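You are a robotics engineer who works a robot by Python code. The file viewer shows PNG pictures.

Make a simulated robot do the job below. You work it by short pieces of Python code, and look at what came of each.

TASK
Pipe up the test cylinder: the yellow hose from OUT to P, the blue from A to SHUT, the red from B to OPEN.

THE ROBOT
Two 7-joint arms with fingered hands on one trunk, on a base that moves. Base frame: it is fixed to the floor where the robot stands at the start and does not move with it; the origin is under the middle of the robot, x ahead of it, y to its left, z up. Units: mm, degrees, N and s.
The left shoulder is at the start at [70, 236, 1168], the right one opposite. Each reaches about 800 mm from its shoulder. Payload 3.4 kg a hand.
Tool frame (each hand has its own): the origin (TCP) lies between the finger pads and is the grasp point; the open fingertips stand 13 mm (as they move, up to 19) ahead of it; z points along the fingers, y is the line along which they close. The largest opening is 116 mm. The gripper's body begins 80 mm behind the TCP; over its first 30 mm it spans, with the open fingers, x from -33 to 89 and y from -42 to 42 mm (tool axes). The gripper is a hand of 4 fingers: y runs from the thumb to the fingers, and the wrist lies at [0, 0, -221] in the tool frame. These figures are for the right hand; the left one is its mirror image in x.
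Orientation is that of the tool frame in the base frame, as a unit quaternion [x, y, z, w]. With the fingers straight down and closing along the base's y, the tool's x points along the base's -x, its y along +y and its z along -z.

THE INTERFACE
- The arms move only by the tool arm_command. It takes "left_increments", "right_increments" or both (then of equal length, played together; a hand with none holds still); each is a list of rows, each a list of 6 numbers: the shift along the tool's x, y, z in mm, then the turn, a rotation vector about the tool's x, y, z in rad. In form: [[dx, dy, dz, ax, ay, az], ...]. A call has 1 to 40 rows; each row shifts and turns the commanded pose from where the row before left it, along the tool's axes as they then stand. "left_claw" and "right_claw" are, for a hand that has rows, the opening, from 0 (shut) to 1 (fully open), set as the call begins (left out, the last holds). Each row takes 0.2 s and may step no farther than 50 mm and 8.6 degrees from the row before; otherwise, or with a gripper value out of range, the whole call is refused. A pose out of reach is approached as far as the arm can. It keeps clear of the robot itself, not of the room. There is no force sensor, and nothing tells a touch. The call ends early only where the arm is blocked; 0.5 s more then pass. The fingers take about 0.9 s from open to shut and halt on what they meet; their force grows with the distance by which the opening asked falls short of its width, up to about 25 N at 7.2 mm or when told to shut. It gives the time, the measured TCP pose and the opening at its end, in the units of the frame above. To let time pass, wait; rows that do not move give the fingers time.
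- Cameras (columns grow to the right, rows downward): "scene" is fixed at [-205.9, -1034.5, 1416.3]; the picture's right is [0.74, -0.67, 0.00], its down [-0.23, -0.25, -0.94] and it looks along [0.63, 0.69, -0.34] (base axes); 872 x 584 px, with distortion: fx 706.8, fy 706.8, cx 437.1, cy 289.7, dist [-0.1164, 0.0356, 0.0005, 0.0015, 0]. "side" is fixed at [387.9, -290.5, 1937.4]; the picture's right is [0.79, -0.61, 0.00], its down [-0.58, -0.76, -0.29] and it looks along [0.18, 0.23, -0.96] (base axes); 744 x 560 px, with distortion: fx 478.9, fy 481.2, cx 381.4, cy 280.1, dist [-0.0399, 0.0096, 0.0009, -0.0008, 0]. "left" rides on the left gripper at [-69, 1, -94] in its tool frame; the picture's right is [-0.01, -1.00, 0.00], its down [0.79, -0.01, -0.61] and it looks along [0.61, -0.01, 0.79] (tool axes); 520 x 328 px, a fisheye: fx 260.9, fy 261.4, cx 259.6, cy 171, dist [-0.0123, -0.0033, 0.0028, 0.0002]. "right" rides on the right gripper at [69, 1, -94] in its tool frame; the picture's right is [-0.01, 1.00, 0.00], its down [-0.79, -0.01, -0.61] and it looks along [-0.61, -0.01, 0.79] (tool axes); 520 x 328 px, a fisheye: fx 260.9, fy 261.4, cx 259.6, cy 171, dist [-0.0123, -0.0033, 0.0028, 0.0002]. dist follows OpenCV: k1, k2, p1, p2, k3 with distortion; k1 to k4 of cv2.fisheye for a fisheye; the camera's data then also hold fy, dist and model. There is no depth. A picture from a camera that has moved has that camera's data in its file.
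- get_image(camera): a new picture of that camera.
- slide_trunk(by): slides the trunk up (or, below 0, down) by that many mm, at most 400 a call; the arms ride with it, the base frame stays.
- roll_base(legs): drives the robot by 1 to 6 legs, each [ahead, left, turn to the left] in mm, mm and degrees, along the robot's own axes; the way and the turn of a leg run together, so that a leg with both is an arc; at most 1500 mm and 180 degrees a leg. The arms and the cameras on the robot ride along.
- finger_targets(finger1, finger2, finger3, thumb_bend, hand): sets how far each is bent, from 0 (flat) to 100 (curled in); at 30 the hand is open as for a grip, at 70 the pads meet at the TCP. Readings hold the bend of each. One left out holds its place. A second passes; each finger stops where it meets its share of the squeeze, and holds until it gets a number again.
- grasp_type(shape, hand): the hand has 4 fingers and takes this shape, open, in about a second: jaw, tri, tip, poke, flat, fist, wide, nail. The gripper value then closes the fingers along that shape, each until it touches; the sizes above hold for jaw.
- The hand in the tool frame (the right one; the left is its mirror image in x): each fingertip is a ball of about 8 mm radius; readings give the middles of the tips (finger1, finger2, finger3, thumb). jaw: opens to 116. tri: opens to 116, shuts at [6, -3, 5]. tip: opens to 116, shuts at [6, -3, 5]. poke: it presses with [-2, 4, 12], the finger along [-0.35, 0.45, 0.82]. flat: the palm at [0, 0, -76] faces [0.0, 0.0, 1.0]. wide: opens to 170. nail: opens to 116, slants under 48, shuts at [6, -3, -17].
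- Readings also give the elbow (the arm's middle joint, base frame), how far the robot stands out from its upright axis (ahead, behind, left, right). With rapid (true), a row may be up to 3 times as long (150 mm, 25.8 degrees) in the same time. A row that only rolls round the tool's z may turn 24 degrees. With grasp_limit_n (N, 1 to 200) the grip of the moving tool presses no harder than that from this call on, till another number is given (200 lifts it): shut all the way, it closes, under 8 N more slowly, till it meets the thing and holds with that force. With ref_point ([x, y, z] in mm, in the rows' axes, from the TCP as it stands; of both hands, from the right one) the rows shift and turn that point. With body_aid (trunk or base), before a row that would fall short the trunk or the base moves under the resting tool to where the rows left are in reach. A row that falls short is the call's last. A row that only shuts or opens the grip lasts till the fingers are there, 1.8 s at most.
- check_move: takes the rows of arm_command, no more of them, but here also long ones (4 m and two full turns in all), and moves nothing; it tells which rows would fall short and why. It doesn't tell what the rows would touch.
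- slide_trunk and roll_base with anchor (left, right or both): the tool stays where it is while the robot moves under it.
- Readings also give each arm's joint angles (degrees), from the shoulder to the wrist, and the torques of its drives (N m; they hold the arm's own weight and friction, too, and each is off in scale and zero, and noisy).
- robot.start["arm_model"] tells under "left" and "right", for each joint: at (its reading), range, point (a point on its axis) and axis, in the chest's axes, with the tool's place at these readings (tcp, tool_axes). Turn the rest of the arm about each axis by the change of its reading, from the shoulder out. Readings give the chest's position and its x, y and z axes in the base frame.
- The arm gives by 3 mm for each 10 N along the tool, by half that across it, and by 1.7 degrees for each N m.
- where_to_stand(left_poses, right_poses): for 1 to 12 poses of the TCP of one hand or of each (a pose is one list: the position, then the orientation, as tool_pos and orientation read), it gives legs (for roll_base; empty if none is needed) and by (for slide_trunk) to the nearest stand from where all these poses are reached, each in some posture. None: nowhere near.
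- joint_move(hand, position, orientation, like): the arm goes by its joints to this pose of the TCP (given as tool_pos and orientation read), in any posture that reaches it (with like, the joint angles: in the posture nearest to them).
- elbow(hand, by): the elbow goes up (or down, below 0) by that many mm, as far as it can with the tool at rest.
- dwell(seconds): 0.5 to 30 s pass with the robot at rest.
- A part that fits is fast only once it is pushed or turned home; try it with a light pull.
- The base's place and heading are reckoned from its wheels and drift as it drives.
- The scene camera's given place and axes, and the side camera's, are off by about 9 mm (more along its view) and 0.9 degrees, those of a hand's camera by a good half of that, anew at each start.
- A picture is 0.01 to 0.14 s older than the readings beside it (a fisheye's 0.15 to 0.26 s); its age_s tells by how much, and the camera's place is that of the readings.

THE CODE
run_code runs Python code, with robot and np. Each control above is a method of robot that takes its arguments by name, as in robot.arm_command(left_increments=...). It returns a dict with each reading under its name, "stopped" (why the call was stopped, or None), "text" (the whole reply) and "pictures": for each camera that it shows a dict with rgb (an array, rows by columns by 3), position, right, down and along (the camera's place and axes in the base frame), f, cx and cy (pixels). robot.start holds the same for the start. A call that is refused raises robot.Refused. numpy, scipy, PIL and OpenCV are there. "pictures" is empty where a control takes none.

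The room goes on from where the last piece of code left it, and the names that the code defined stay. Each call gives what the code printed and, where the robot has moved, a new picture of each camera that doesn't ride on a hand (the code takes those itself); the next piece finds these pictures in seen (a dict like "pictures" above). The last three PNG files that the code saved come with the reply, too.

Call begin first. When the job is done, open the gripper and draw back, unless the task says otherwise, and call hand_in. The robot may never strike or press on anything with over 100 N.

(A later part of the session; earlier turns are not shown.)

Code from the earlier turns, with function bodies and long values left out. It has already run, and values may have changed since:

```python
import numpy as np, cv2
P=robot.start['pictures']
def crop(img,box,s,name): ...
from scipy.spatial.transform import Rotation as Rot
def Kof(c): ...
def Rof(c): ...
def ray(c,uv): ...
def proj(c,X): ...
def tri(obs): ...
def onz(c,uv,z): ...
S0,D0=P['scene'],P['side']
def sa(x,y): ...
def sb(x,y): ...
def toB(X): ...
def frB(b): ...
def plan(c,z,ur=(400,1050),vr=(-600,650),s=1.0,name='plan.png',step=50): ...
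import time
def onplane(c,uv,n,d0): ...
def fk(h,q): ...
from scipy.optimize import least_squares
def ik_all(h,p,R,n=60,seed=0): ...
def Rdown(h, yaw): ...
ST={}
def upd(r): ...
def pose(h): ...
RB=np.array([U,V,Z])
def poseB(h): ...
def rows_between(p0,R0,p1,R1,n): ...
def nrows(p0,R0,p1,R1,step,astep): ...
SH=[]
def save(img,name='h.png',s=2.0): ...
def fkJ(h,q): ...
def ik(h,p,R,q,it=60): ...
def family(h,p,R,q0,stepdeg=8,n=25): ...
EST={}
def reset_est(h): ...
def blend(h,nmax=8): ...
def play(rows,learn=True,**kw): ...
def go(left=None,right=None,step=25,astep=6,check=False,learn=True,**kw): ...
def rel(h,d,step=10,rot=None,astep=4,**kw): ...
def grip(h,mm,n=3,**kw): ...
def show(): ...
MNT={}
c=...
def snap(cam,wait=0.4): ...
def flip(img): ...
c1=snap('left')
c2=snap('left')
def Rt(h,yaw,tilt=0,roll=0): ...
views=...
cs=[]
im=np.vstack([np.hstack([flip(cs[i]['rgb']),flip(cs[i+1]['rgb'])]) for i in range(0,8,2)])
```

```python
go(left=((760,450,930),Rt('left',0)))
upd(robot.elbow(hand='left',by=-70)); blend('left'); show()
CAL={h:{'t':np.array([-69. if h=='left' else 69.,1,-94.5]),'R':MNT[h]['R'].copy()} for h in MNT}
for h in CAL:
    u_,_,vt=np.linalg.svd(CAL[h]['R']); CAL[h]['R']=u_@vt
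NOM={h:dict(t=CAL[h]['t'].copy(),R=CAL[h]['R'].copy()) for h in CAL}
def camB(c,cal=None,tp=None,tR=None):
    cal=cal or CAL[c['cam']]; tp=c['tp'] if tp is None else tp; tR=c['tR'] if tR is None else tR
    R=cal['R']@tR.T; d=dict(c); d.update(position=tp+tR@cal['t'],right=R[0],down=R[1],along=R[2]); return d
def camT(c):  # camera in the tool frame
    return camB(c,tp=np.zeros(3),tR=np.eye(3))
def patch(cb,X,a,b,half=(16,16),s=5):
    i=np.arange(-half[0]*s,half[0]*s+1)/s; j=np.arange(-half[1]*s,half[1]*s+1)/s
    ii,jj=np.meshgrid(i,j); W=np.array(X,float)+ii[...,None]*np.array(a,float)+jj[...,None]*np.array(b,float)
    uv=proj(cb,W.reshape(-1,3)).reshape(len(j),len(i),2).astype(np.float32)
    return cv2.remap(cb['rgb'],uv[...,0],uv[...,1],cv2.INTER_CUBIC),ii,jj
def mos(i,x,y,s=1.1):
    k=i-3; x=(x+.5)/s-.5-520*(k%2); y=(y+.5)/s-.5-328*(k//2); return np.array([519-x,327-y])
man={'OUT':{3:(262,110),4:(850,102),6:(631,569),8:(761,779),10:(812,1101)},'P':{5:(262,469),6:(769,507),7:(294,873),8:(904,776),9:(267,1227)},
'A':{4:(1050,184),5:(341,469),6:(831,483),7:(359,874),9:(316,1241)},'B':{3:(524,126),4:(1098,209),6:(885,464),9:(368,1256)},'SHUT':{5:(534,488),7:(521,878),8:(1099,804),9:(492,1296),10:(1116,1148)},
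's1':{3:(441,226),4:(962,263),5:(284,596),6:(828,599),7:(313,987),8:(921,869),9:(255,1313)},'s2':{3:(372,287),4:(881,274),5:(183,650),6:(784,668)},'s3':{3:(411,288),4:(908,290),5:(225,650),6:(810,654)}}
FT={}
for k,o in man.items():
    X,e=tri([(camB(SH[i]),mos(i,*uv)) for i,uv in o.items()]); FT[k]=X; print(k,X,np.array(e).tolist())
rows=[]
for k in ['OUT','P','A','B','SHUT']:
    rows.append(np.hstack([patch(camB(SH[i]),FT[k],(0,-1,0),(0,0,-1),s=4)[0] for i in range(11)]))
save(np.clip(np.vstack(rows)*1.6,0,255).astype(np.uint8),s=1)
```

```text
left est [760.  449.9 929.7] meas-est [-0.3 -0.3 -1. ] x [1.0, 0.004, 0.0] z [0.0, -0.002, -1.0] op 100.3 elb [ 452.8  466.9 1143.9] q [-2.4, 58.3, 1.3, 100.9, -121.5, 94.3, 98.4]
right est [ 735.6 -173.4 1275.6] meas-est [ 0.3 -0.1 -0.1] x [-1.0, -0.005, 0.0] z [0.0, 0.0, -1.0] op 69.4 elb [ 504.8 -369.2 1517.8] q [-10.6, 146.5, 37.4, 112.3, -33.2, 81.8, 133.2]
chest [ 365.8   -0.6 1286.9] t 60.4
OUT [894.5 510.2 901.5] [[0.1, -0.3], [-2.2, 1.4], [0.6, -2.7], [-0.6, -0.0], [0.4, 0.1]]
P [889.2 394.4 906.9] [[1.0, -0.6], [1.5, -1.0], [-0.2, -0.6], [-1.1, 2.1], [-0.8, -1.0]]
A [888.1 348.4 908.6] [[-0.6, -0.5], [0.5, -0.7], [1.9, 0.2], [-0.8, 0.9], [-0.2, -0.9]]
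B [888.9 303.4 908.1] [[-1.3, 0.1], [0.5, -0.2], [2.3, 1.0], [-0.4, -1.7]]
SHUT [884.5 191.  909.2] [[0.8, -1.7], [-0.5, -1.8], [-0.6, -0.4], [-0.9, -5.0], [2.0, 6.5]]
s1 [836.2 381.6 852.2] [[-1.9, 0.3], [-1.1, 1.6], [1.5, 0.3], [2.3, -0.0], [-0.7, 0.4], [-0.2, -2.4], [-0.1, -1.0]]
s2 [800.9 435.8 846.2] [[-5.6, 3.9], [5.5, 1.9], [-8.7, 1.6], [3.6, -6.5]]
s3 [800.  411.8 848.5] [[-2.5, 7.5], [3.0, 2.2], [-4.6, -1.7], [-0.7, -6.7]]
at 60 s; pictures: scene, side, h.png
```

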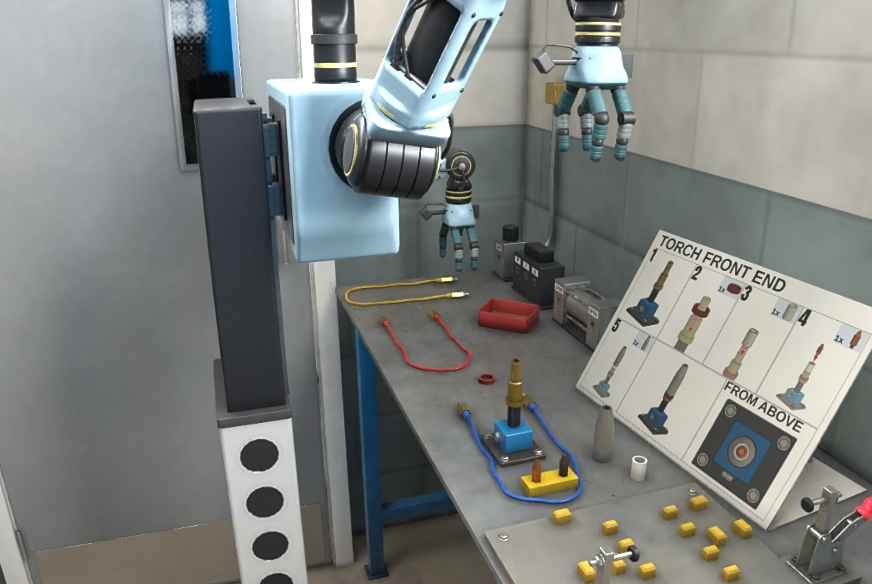

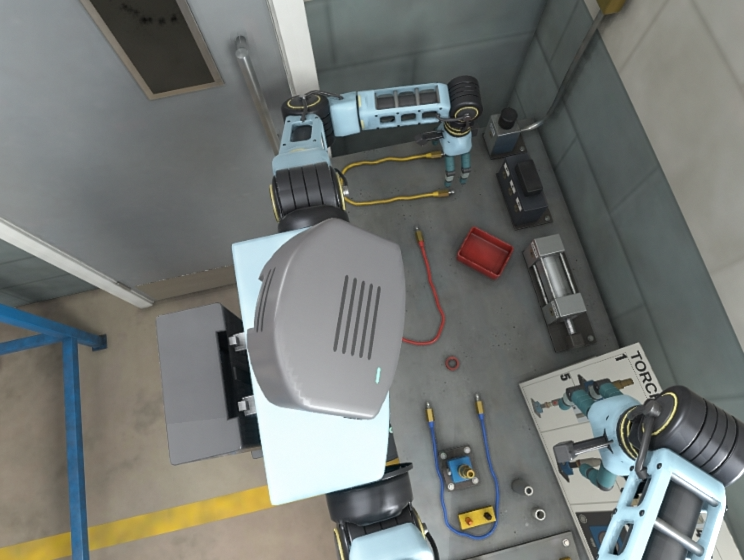

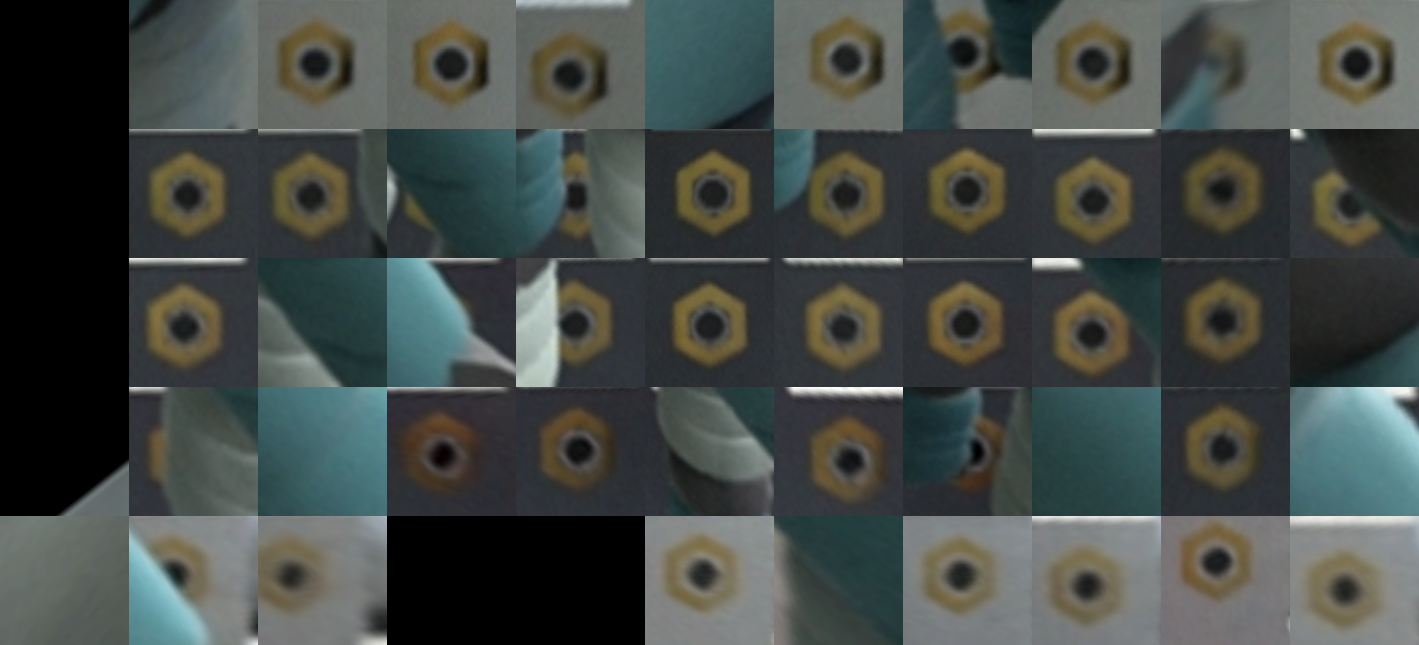

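```python
def find_port(cb,X,rad=7,s=4):
    im,ii,jj=patch(cb,X,(0,-1,0),(0,0,-1),half=(rad+13,rad+13),s=s)
    g=im[...,0].astype(np.float32)
    k=np.arange(-9*s,9*s+1)/s; r=np.hypot(*np.meshgrid(k,k))
    T=np.clip((r-3)/2.5,0,1).astype(np.float32); M=(r<7.6)
    T=np.where(M,T-T[M].mean(),0).astype(np.float32); Mf=M.astype(np.float32)
    num=cv2.filter2D(g,-1,T); m1=cv2.filter2D(g,-1,Mf); m2=cv2.filter2D(g*g,-1,Mf)
    ncc=num/np.sqrt(np.maximum(m2-m1**2/Mf.sum(),1)*(T**2).sum())
    sc=np.where(np.hypot(ii,jj)<=rad,ncc,-1); y,x=np.unravel_index(np.argmax(sc),sc.shape)
    dx=0.5*(ncc[y,x-1]-ncc[y,x+1])/(ncc[y,x-1]-2*ncc[y,x]+ncc[y,x+1]); dy=0.5*(ncc[y-1,x]-ncc[y+1,x])/(ncc[y-1,x]-2*ncc[y,x]+ncc[y+1,x])
    Y=np.array(X)+np.array([0,-(ii[y,x]+dx/s),-(jj[y,x]+dy/s)])
    return proj(cb,Y),ncc[y,x],Y
def find_speck(cb,X,rad=4,s=3):
    im,ii,jj=patch(cb,X,(0,-1,0),(-1,0,0),half=(rad+10,rad+10),s=s)
    g=im.astype(np.float32).mean(2); d=cv2.GaussianBlur(g,(0,0),3*s)-cv2.GaussianBlur(g,(0,0),0.8*s)
    sc=np.where(np.hypot(ii,jj)<=rad,d,-1); y,x=np.unravel_index(np.argmax(sc),sc.shape)
    Y=np.array(X)+np.array([-jj[y,x],-ii[y,x],0]); return proj(cb,Y),d[y,x],Y
OBS=[]
vis={'OUT':[2,3,4,6,8,10],'P':[1,2,5,6,7,8,9],'A':[1,5,6,7,8,9],'B':[3,4,6,9],'SHUT':[5,7,8,9,10]}
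for k,L in vis.items():
    for i in L:
        uv,sc,Y=find_port(camB(SH[i]),FT[k]); OBS.append((i,k,uv)); print(k,i,round(sc,2),Y-FT[k],end=' | ')
    print()
for i in range(1,10):
    uv,sc,Y=find_speck(camB(SH[i]),FT['s1']); print(i,round(sc,1),Y-FT['s1'],end=' | ')
    if sc>3: OBS.append((i,'s1',uv))
def bundle(OBS,FT,sp=0.7,sr=0.15,fixed=(),verbose=True,spx=0.35):
    ids=sorted({o[0] for o in OBS}); ks=sorted({o[1] for o in OBS}-set(fixed)); hs=sorted({SH[i]['cam'] for i in ids})
    def unpack(x):
        cal={h:{'t':NOM[h]['t']+x[6*j:6*j+3],'R':NOM[h]['R']@Rot.from_rotvec(np.radians(x[6*j+3:6*j+6])).as_matrix()} for j,h in enumerate(hs)}
        o=6*len(hs); F=dict(FT); F.update({k:FT[k]+x[o+3*j:o+3*j+3] for j,k in enumerate(ks)}); o+=3*len(ks)
        D={i:x[o+6*j:o+6*j+6] for j,i in enumerate(ids)}
        return cal,F,D
    def f(x,full=False):
        cal,F,D=unpack(x); res=[]
        C={i:camB(SH[i],cal[SH[i]['cam']],SH[i]['tp']+D[i][:3],Rot.from_rotvec(np.radians(D[i][3:])).as_matrix()@SH[i]['tR']) for i in ids}
        e=np.array([proj(C[i],F[k])-uv for i,k,uv in OBS])
        if full: return e
        pr=[np.r_[D[i][:3]/sp,D[i][3:]/sr] for i in ids]+[np.r_[x[6*j:6*j+3]/4,x[6*j+3:6*j+6]/0.6] for j in range(len(hs))]
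        return np.r_[e.ravel()/spx,np.concatenate(pr)]
    s=least_squares(f,np.zeros(6*len(hs)+3*len(ks)+6*len(ids)),loss='soft_l1',f_scale=2)
    cal,F,D=unpack(s.x); e=f(s.x,True); sd=np.sqrt(np.diag(np.linalg.inv(s.jac.T@s.jac)))
    if verbose:
        print('rms',np.sqrt((e**2).mean()),'max',np.abs(e).max(),OBS[np.argmax(np.abs(e).max(1))][:2])
        for j,h in enumerate(hs): print(h,np.round(s.x[6*j:6*j+6],2).tolist(),np.round(sd[6*j:6*j+6],2).tolist())
        for j,k in enumerate(ks): print(k,F[k],sd[6*len(hs)+3*j:6*len(hs)+3*j+3])
        for i in ids: print(i,np.round(D[i],2).tolist())
    return cal,F,D,e
print()
cal,F,D,e=bundle(OBS,FT)
```

```text
OUT 2 0.87 [0.  2.2 0.1] | OUT 3 0.9 [ 0.   0.5 -0. ] | OUT 4 0.89 [ 0.   3.2 -2.8] | OUT 6 0.84 [ 0.  -1.5  1.2] | OUT 8 0.9 [0.  1.2 0.3] | OUT 10 0.87 [ 0.  -0.   0.3] | 
P 1 0.96 [ 0.   1.4 -0.6] | P 2 0.96 [ 0.   2.9 -0.8] | P 5 0.94 [ 0.  -0.8 -0.3] | P 6 0.95 [ 0.  -1.8 -0.4] | P 7 0.94 [0.  0.1 0.3] | P 8 0.96 [ 0.   0.8 -2.1] | P 9 0.95 [0.  0.7 0.6] | 
A 1 0.96 [ 0.   2.3 -1.3] | A 5 0.96 [ 0.  -0.1 -1. ] | A 6 0.96 [ 0.  -1.3 -1.5] | A 7 0.95 [ 0.   0.3 -0.5] | A 8 0.96 [ 0.   1.1 -3. ] | A 9 0.96 [0.  0.7 0.4] | 
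B 3 0.78 [ 0.   2.4 -1. ] | B 4 0.83 [0.  0.6 0.2] | B 6 0.88 [ 0.  -2.5 -2.4] | B 9 0.93 [0.  0.7 0.5] | 
SHUT 5 0.91 [0.  1.6 1.4] | SHUT 7 0.93 [0.  1.5 1.1] | SHUT 8 0.93 [ 0.   2.1 -1.5] | SHUT 9 0.89 [0.  2.1 4.5] | SHUT 10 0.94 [ 0.   2.2 -2.5] | 
1 14.0 [-0.7  1.3  0. ] | 2 12.7 [-1.3  2.7  0. ] | 3 15.5 [-0.7  2.   0. ] | 4 15.4 [-1.3 -0.3  0. ] | 5 14.3 [ 0.  -0.7  0. ] | 6 14.8 [-1.  -1.3  0. ] | 7 12.5 [-0.3 -0.3  0. ] | 8 14.0 [-3.  1.  0.] | 9 11.0 [0.  0.3 0. ] | 
rms 0.14234229621919148 max 0.34472955775420644 (5, 's1')
left [-5.2, 0.21, -0.21, 0.14, -0.86, 0.13] [1.22, 1.2, 2.0, 0.24, 0.26, 0.25]
A [888.1 348.2 907.5] [1.2 1.2 2. ]
B [888.1 302.1 907.9] [1.3 1.3 2. ]
OUT [889.1 510.2 905.8] [1.5 1.3 2.2]
P [888.7 394.6 906.7] [1.1 1.2 2. ]
SHUT [886.  187.8 910. ] [1.7 1.7 2.2]
s1 [834.8 381.1 851. ] [1.  1.1 2. ]
1 [-0.7, -0.95, -0.18, -0.05, 0.05, -0.07]
2 [-0.08, -1.23, -0.34, -0.03, 0.03, -0.09]
3 [0.11, -0.06, 0.17, 0.03, -0.02, -0.04]
4 [0.43, 0.98, 0.11, 0.32, -0.03, -0.16]
5 [0.22, 0.59, 0.24, 0.05, 0.02, 0.19]
6 [-0.01, 0.51, 0.64, -0.02, -0.06, 0.27]
7 [0.38, 0.43, -0.08, -0.02, -0.0, 0.06]
8 [0.49, -0.07, -0.06, -0.13, -0.01, -0.01]
9 [-0.96, -0.48, -0.46, 0.02, 0.09, -0.12]
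10 [-0.06, 0.05, -0.01, -0.12, 0.0, 0.04]
at 60 s; pictures: none, as the robot has not moved
```

```python
CAL['left']=cal['left']; FT.update(F); DD=dict(D)
def camF(i):
    c=SH[i] if np.isscalar(i) else i; d=DD.get(c['id'],np.zeros(6))
    return camB(c,None,c['tp']+d[:3],Rot.from_rotvec(np.radians(d[3:])).as_matrix()@c['tR'])
def gridpatch(cb,X,a,b,half,s,tick=10,gain=1.3):
    im,ii,jj=patch(cb,X,a,b,half,s); im=np.clip(im*gain,0,255).astype(np.uint8); ov=im.copy()
    for t in range(-int(half[0]//tick)*tick,int(half[0])+1,tick):
        x=int((t+half[0])*s); cv2.line(ov,(x,0),(x,im.shape[0]),(255,255,255) if t else (0,255,0),1); cv2.putText(ov,str(t),(x+2,10),0,0.35,(0,255,255),1);cv2.putText(im,str(t),(x+2,10),0,0.35,(0,255,255),1)
    for t in range(-int(half[1]//tick)*tick,int(half[1])+1,tick):
        y=int((t+half[1])*s); cv2.line(ov,(0,y),(im.shape[1],y),(255,255,255) if t else (0,255,0),1); cv2.putText(ov,str(t),(2,y-2),0,0.35,(0,255,255),1);cv2.putText(im,str(t),(2,y-2),0,0.35,(0,255,255),1)
    return cv2.addWeighted(im,0.7,ov,0.3,0)
r1=np.hstack([gridpatch(camF(i),(750,512,858.5),(0,-1,0),(-1,0,0),(22,50),6) for i in (1,2,4,8,10)])
r2=np.hstack([gridpatch(camF(i),(740,403,858.5),(0,-1,0),(-1,0,0),(22,50),6) for i in (1,2,9,8,3)])
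save(np.vstack([r1,r2]),'a.png',1)
def circ(img,cb,X,r,s,col=(255,255,0)):
    d=np.array(X)-cb['position']; d/=np.linalg.norm(d); a=np.cross(d,[0.3,0.5,0.1]); a/=np.linalg.norm(a); b=np.cross(d,a)
    t=np.linspace(0,2*np.pi,60)[:,None]; uv=proj(cb,np.array(X)+r*(np.cos(t)*a+np.sin(t)*b))
    cv2.polylines(img,[np.round(((uv+.5)*s-.5)*8).astype(np.int32)],True,col,1,cv2.LINE_AA,3)
c=SH[3]; s=3; im=cv2.resize(c['rgb'],None,fx=s,fy=s,interpolation=cv2.INTER_CUBIC); im=np.clip(im*1.5,0,255).astype(np.uint8)
print(c['st']['left_fingertips'],c['st']['left_opening'])
for sx in (-19,19):
    for sy in (-43,43): circ(im,camT(c),(sx,sy,5),8,s)
save(flip(im)[150:800,200:1400],'b.png',1)
```

```text
[[-17.9, 42.8, 3.1], [18.4, 43.3, 4.1], [18.6, -43.1, 5.2], [-18.8, -42.9, 4.8]] 69.7
at 60 s; pictures: a.png, b.png
```

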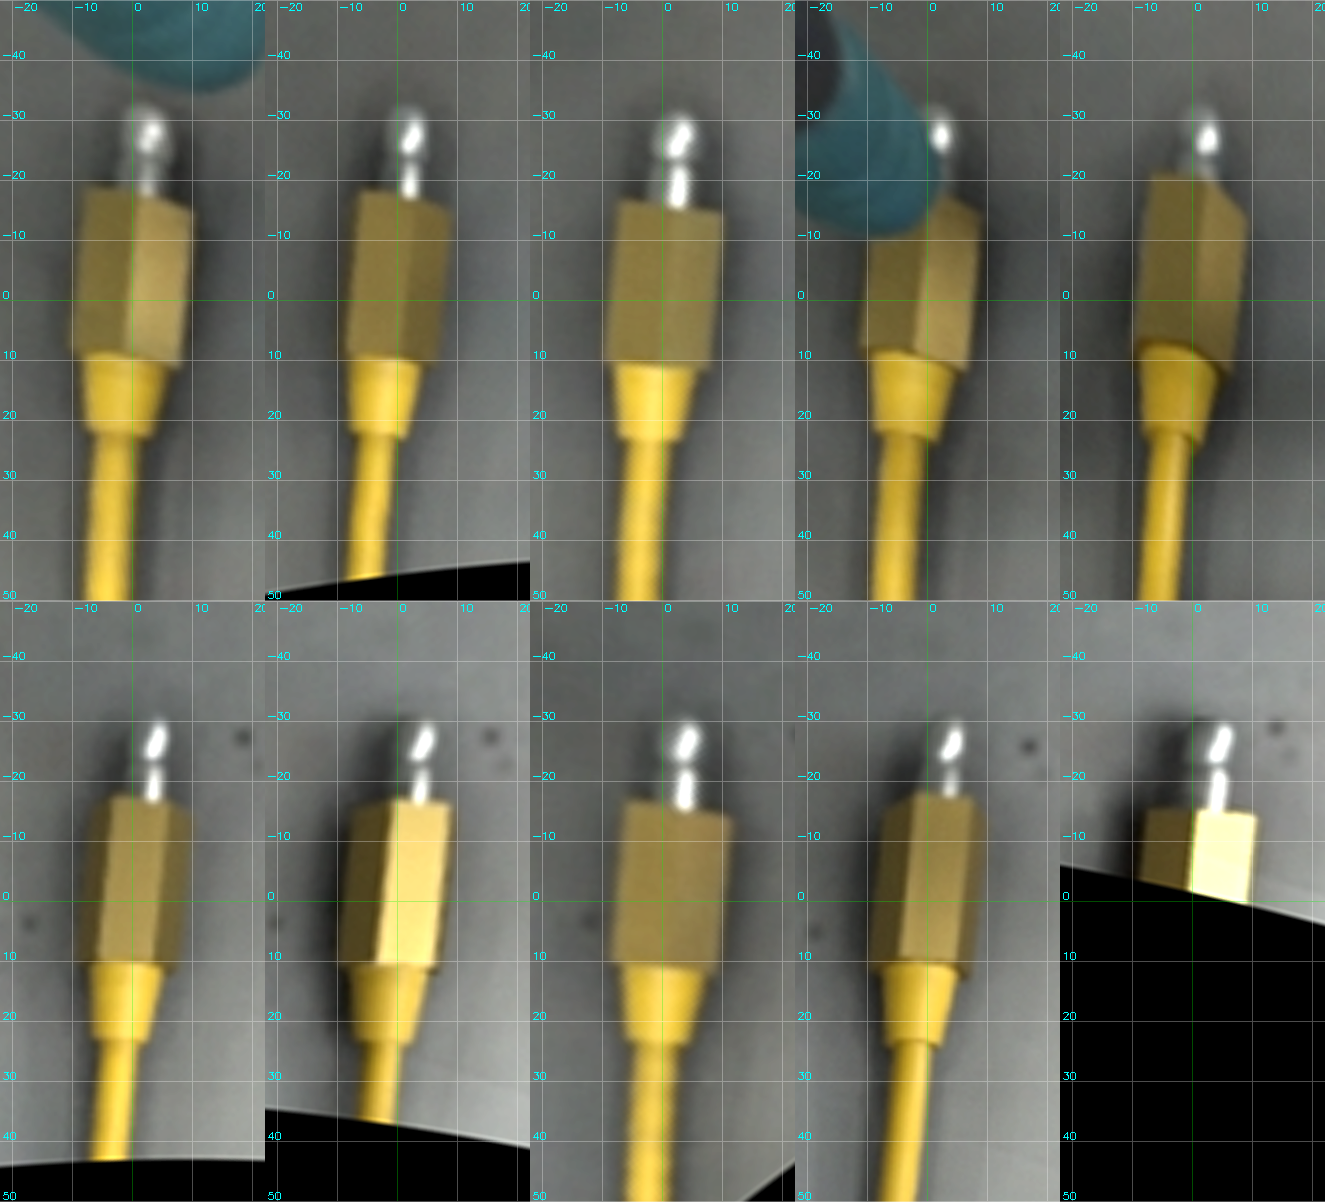

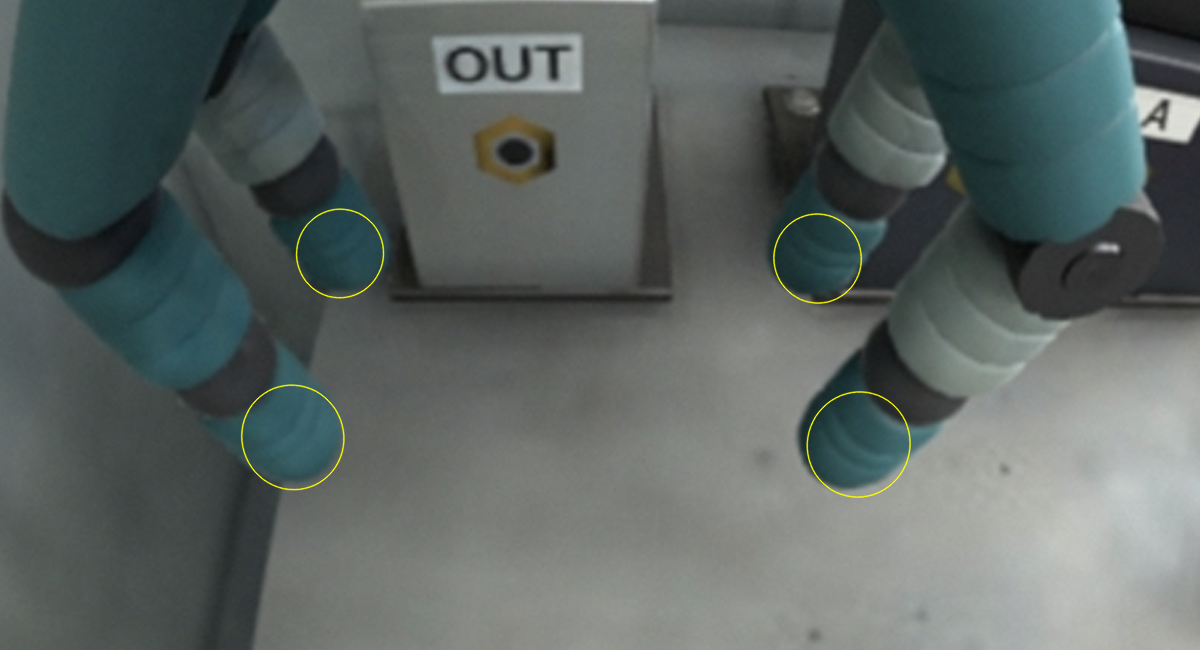

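```python
def unflip(x,y,s,ox=0,oy=0): return np.array([519-((x+ox+.5)/s-.5),327-((y+oy+.5)/s-.5)])
c=SH[3]
print('knuckle op70',onplane(camT(c),unflip(2,205,3,200,150),[1,0,0],-19),onplane(camT(c),unflip(1163,240,3,200,150),[1,0,0],-19))
print('edge',[onz(camF(3),unflip(x,y,3,200,150),851) for x,y in [(255,645),(280,500),(322,310)]])
cr=dict(P['right']); cr['cam']='right'
for uv in [(101,180),(424,170)]: print('knuckle op35',onplane(camT(cr),uv,[1,0,0],19))
# wall/back-wall corner seen in views
save(np.clip(np.vstack([flip(SH[4]['rgb']),flip(SH[10]['rgb'])])*2.0,0,255).astype(np.uint8),'a.png',2)
```

```text
knuckle op70 [-19.  -67.5 -45.2] [-19.   71.6 -41.5]
edge [array([788.4, 567.6, 851. ]), array([826.1, 568.1, 851. ]), array([886.2, 569.1, 851. ])]
knuckle op35 [ 19.  -54.7 -33.8]
knuckle op35 [ 19.   60.8 -29.1]
at 60 s; pictures: a.png
```

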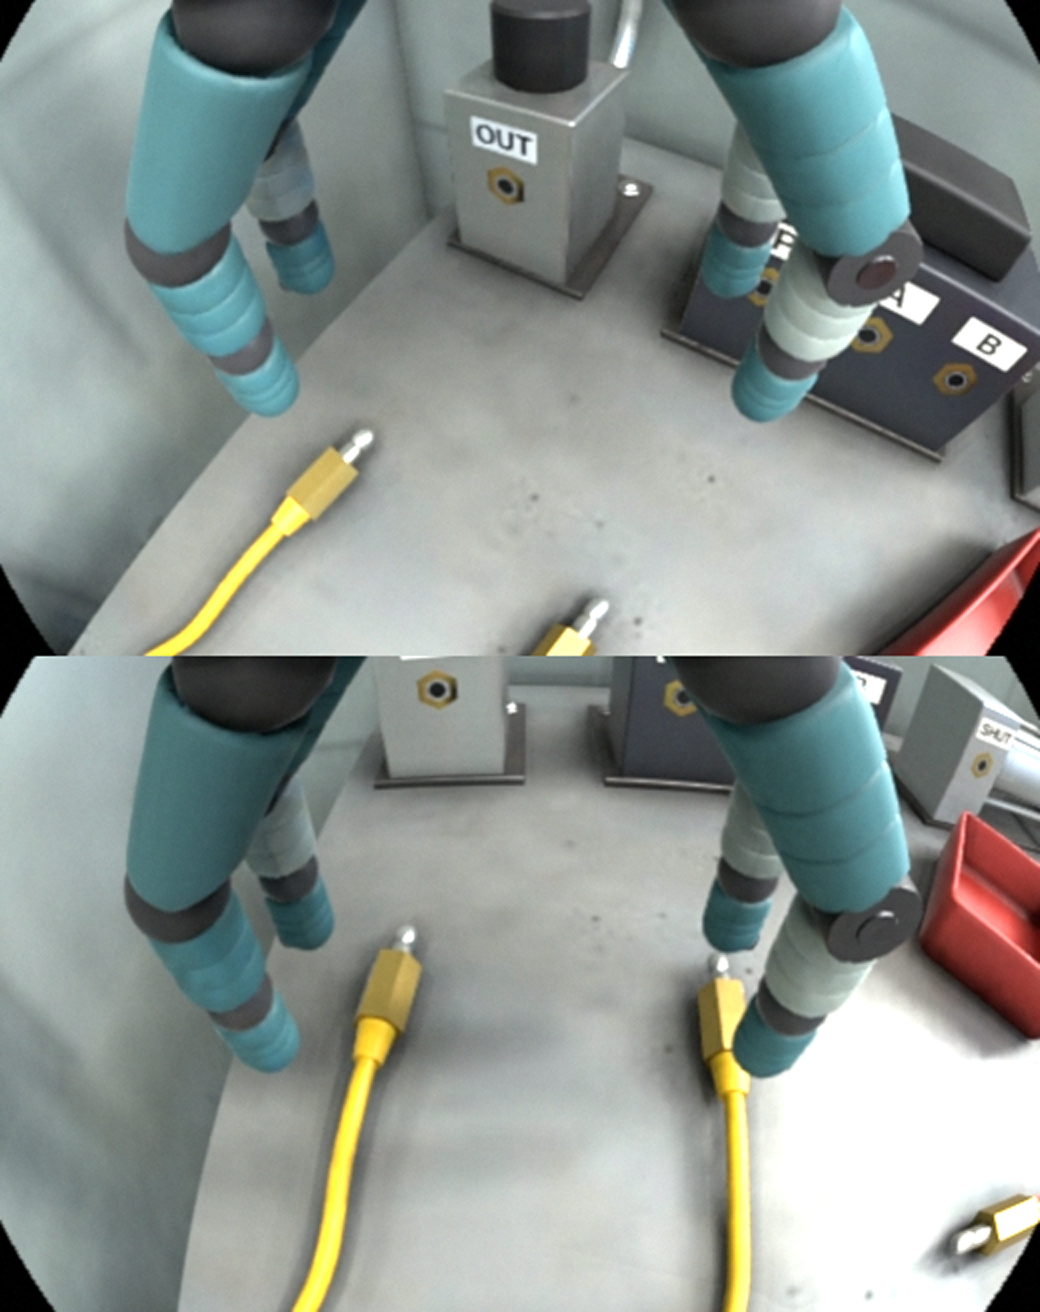

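```python
def planray(cb,uv):
    d=ray(cb,uv); return cb['position'][:2],d[:2]/np.linalg.norm(d[:2])
def toBc(c):
    d=dict(c); d.update({k:RB@c[k] for k in ('position','right','down','along')}); return d
A_=np.zeros((2,2));b_=np.zeros(2)
for cb,uv in [(camF(4),unflip(385,20,2)),(camF(4),unflip(425,195,2)),(toBc(S0),(527,125)),(toBc(D0),(535,50))]:
    o,d=planray(cb,np.array(uv,float)); print(o,np.round(d,3).tolist(),'v at u=1030:',o[1]+(1030-o[0])*d[1]/d[0]); M=np.eye(2)-np.outer(d,d); A_+=M; b_+=M@o
print(np.linalg.solve(A_,b_))
def dirv(yaw): return np.array([np.cos(np.radians(yaw)),np.sin(np.radians(yaw)),0])
tcp=np.array([765.5,511.5,0])-37*dirv(-4.5)
grip('left',36)
go(left=((tcp[0],tcp[1]-15,895),Rt('left',-4.5))); show(); c=snap('left')
save(np.clip(flip(c['rgb'])*1.5,0,255).astype(np.uint8),'a.png',2)
```

```text
[737.  412.2] [0.701, 0.713] v at u=1030: 709.9888849799013
[737.  412.2] [0.721, 0.693] v at u=1030: 693.5132983462554
[  247.  -1025.5] [0.419, 0.908] v at u=1030: 671.6137312803039
[ 474. -101.] [0.589, 0.808] v at u=1030: 662.4918764934355
[1061.7  727.6]
left est [728.8 499.4 895. ] meas-est [ 1.  -0.2  0.3] x [0.997, -0.075, -0.0] z [-0.001, -0.006, -1.0] op 35.1 elb [ 427.2  472.7 1153. ] q [-14.4, 60.0, 9.0, 95.6, -119.3, 86.1, 85.6]
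right est [ 735.7 -173.4 1275.6] meas-est [ 0.2  0.1 -0.1] x [-1.0, -0.005, 0.0] z [0.0, 0.0, -1.0] op 69.4 elb [ 504.8 -369.2 1517.8] q [-10.7, 146.5, 37.4, 112.3, -33.2, 81.8, 133.2]
chest [ 366.7   -0.7 1287.7] t 63.5
snap 11 left mount [-69.3   0.7 -93.7]
at 64 s; pictures: scene, side, a.png
```

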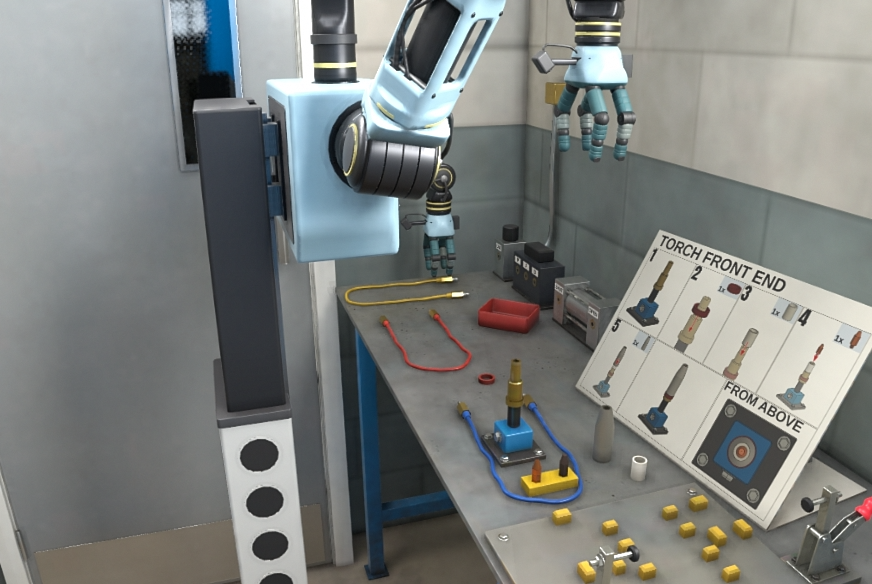

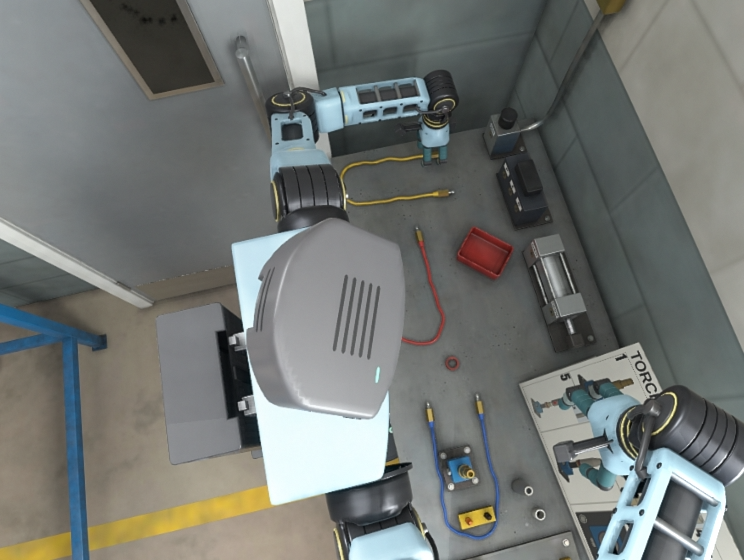

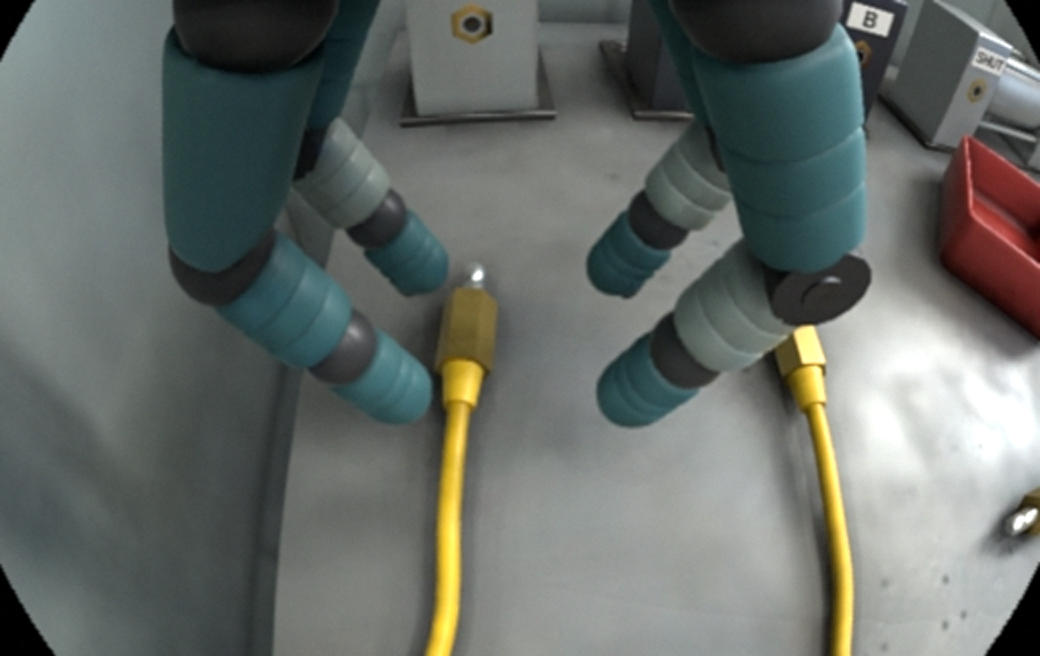

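```python
go(left=((tcp[0],tcp[1],885),Rt('left',-4.5)),step=10)
go(left=((tcp[0],tcp[1],869),Rt('left',-4.5)),step=5); show(); c=snap('left')
def fwd(h): return np.array([1.,0,0]) if h=='left' else np.array([-1.,0,0])
def rightv(h): return np.array([0,1.,0]) if h=='left' else np.array([0,-1.,0])
def toolview(c,z=5,half=(30,55),s=8,x0=15):
    h=c['cam']; return gridpatch(camT(c),fwd(h)*x0+[0,0,z],rightv(h),-fwd(h),half,s,tick=5,gain=1.5)
def raw(c,box=(170,60,350,260),s=4.4,gain=1.5):
    x0,y0,x1,y1=box; return np.clip(cv2.resize(flip(c['rgb'])[y0:y1,x0:x1],None,fx=s,fy=s,interpolation=cv2.INTER_CUBIC)*gain,0,255).astype(np.uint8)
def hcat(L):
    H=max(a.shape[0] for a in L); return np.hstack([np.pad(a,((0,H-a.shape[0]),(0,0),(0,0))) for a in L])
save(hcat([toolview(c,z=10,x0=0),raw(c)]),'a.png',1)
print(ST['left_joint torques'])
```

```text
left est [728.7 514.3 869.1] meas-est [ 0.8 -0.9  1. ] x [0.997, -0.076, -0.001] z [-0.0, 0.002, -1.0] op 35.1 elb [ 430.3  471.  1147.9] q [-11.9, 58.8, 5.3, 89.8, -120.8, 82.4, 82.3]
right est [ 735.7 -173.4 1275.6] meas-est [ 0.2  0.  -0.1] x [-1.0, -0.005, 0.0] z [0.0, 0.0, -1.0] op 69.4 elb [ 504.8 -369.2 1517.8] q [-10.7, 146.5, 37.4, 112.3, -33.2, 81.8, 133.2]
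chest [ 366.8   -0.7 1287.7] t 65.7
snap 12 left mount [-69.    1.5 -94. ]
[4.67, 9.87, 5.03, 2.7, 0.06, 0.06, 0.0]
at 66 s; pictures: scene, side, a.png
```

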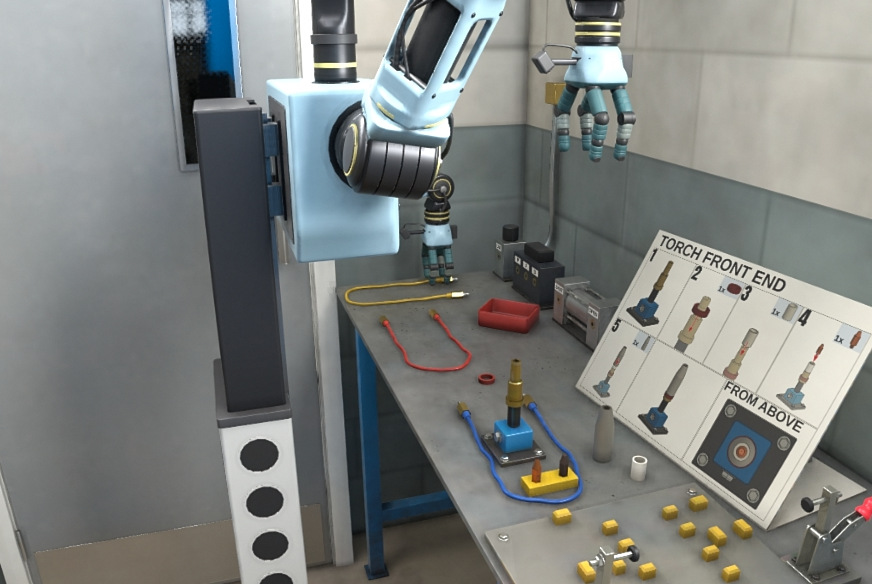

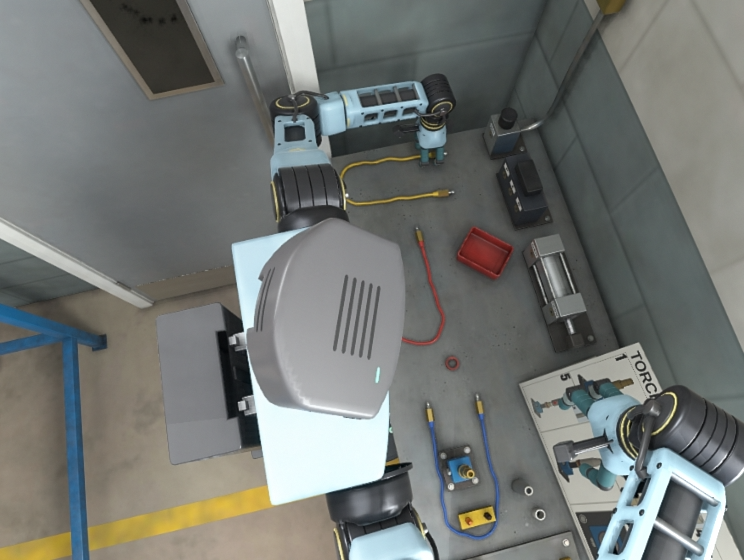

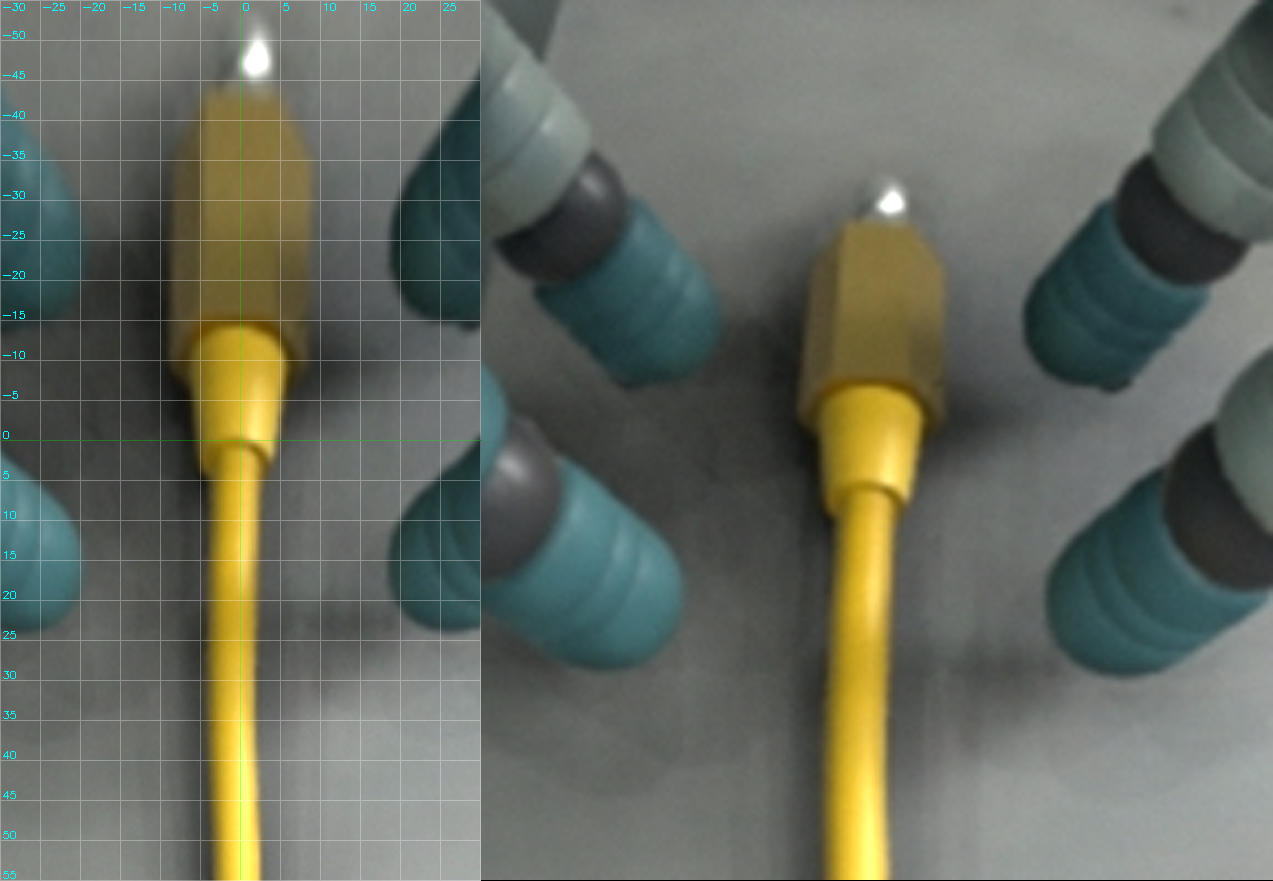

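```python
def tq(h): return np.array(ST[h+'_joint torques'])
def force(h,t0):
    q=ST[h+'_joint angles']; p,R,js,J=fkJ(h,q); Jv=J[:3]/1000
    Rc=RB@np.array(ST['chest axes']).T
    return Rc@np.linalg.lstsq(Jv.T,-(tq(h)-t0),rcond=None)[0]  # force on the hand, bench axes
t0=tq('left')
for k in range(4):
    rel('left',(0,0,-1.5),learn=False); p,R=poseB('left'); f=force('left',t0)
    print(EST['left']['p'],p-EST['left']['p'],tq('left').tolist(),f,np.array(ST['left_fingertips'])[:,2])
    if f[2]>4: break
c=snap('left'); save(hcat([toolview(c,z=5,x0=0),raw(c)]),'a.png',1)
```

```text
[728.7 514.3 867.6] [-0.3  0.4  1.5] [4.75, 9.0, 4.83, 2.24, -0.06, 0.0, 0.02] [-1.8 -0.4  3. ] [4.5 5.2 5.5 5. ]
[728.7 514.3 866.1] [ 0.3 -0.8 -1.1] [5.68, 9.43, 4.42, 2.54, -0.1, 0.02, 0.04] [-2.4 -0.   2.1] [4.5 5.2 5.5 5. ]
[728.7 514.3 864.6] [ 0.4 -0.7  0.2] [5.11, 8.99, 4.79, 2.34, -0.11, 0.0, 0.02] [-2.2 -0.3  2.9] [4.5 5.2 5.5 5. ]
[728.7 514.3 863.1] [0.2 1.2 1.3] [5.44, 9.4, 4.45, 2.22, -0.1, 0.02, 0.03] [-2.3 -0.6  2.7] [4.5 5.2 5.5 5. ]
snap 13 left mount [-67.9   1.6 -94.1]
at 68 s; pictures: scene, side, a.png
```

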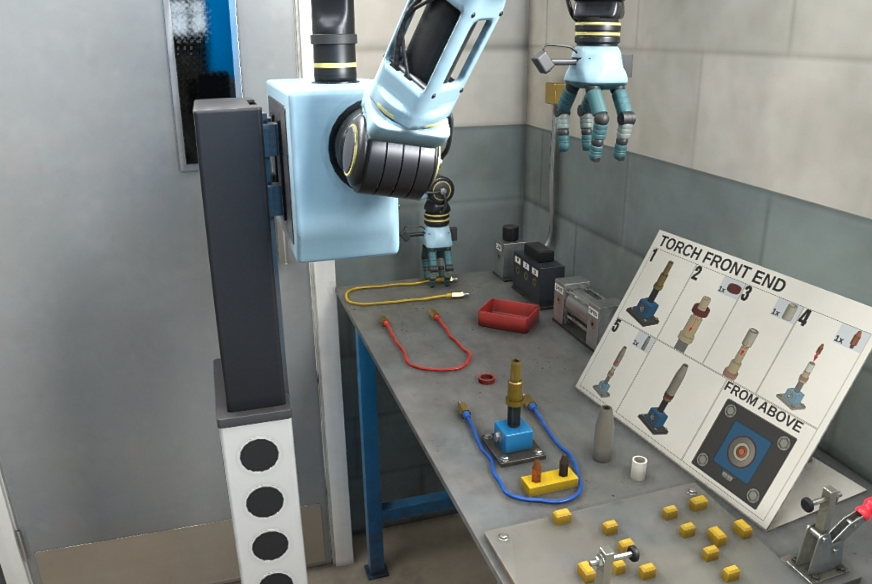

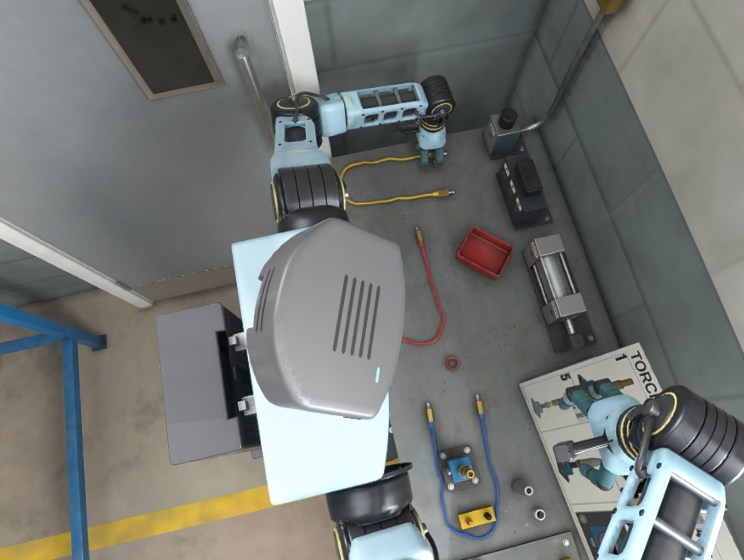

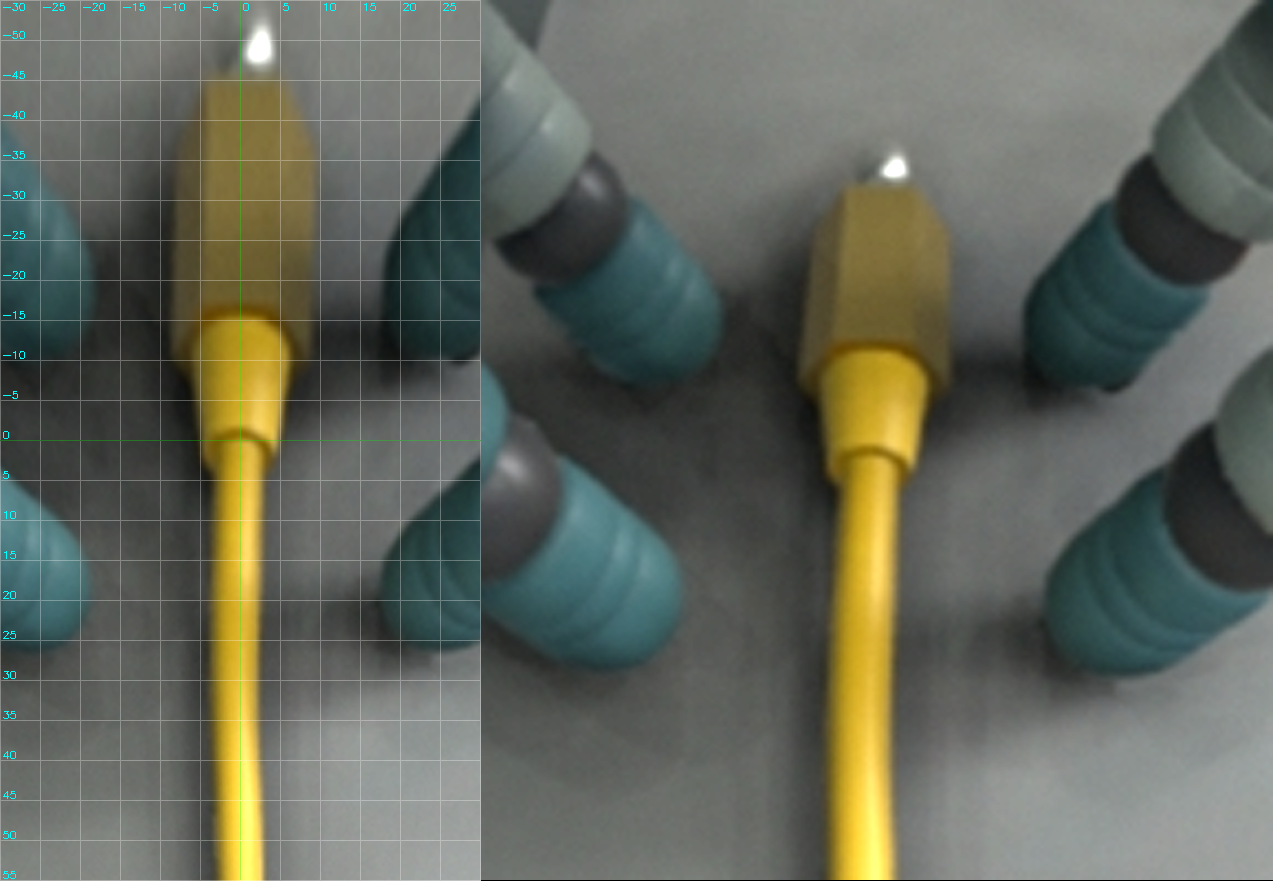

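```python
t0=tq('left')
for k in range(4):
    rel('left',(0,0,-1.0),learn=False); p,R=poseB('left'); f=force('left',t0)
    print(EST['left']['p'],p-EST['left']['p'],tq('left').tolist(),f,np.array(ST['left_fingertips'])[:,2])
    if f[2]>2.5: break
c=snap('left'); save(hcat([toolview(c,z=5,x0=0),raw(c)]),'a.png',1)
```

```text
[728.7 514.3 862.1] [0.3 1.2 2.3] [4.64, 9.16, 4.43, 2.38, -0.07, -0.09, 0.03] [0.7 0.3 0.3] [4.5 5.2 5.5 5. ]
[728.7 514.3 861.1] [0.2 1.1 3.2] [4.28, 8.79, 3.25, 1.73, -0.02, 0.25, 0.06] [1.3 0.3 2.3] [4.5 5.2 5.5 5. ]
[728.7 514.3 860.1] [0.3 1.2 4.1] [3.76, 7.57, 2.72, 1.45, -0.04, 0.03, 0.01] [-0.2  0.4  6.1] [4.1 3.5 5.5 5. ]
snap 14 left mount [-68.1   0.7 -94.1]
at 69 s; pictures: scene, side, a.png
```

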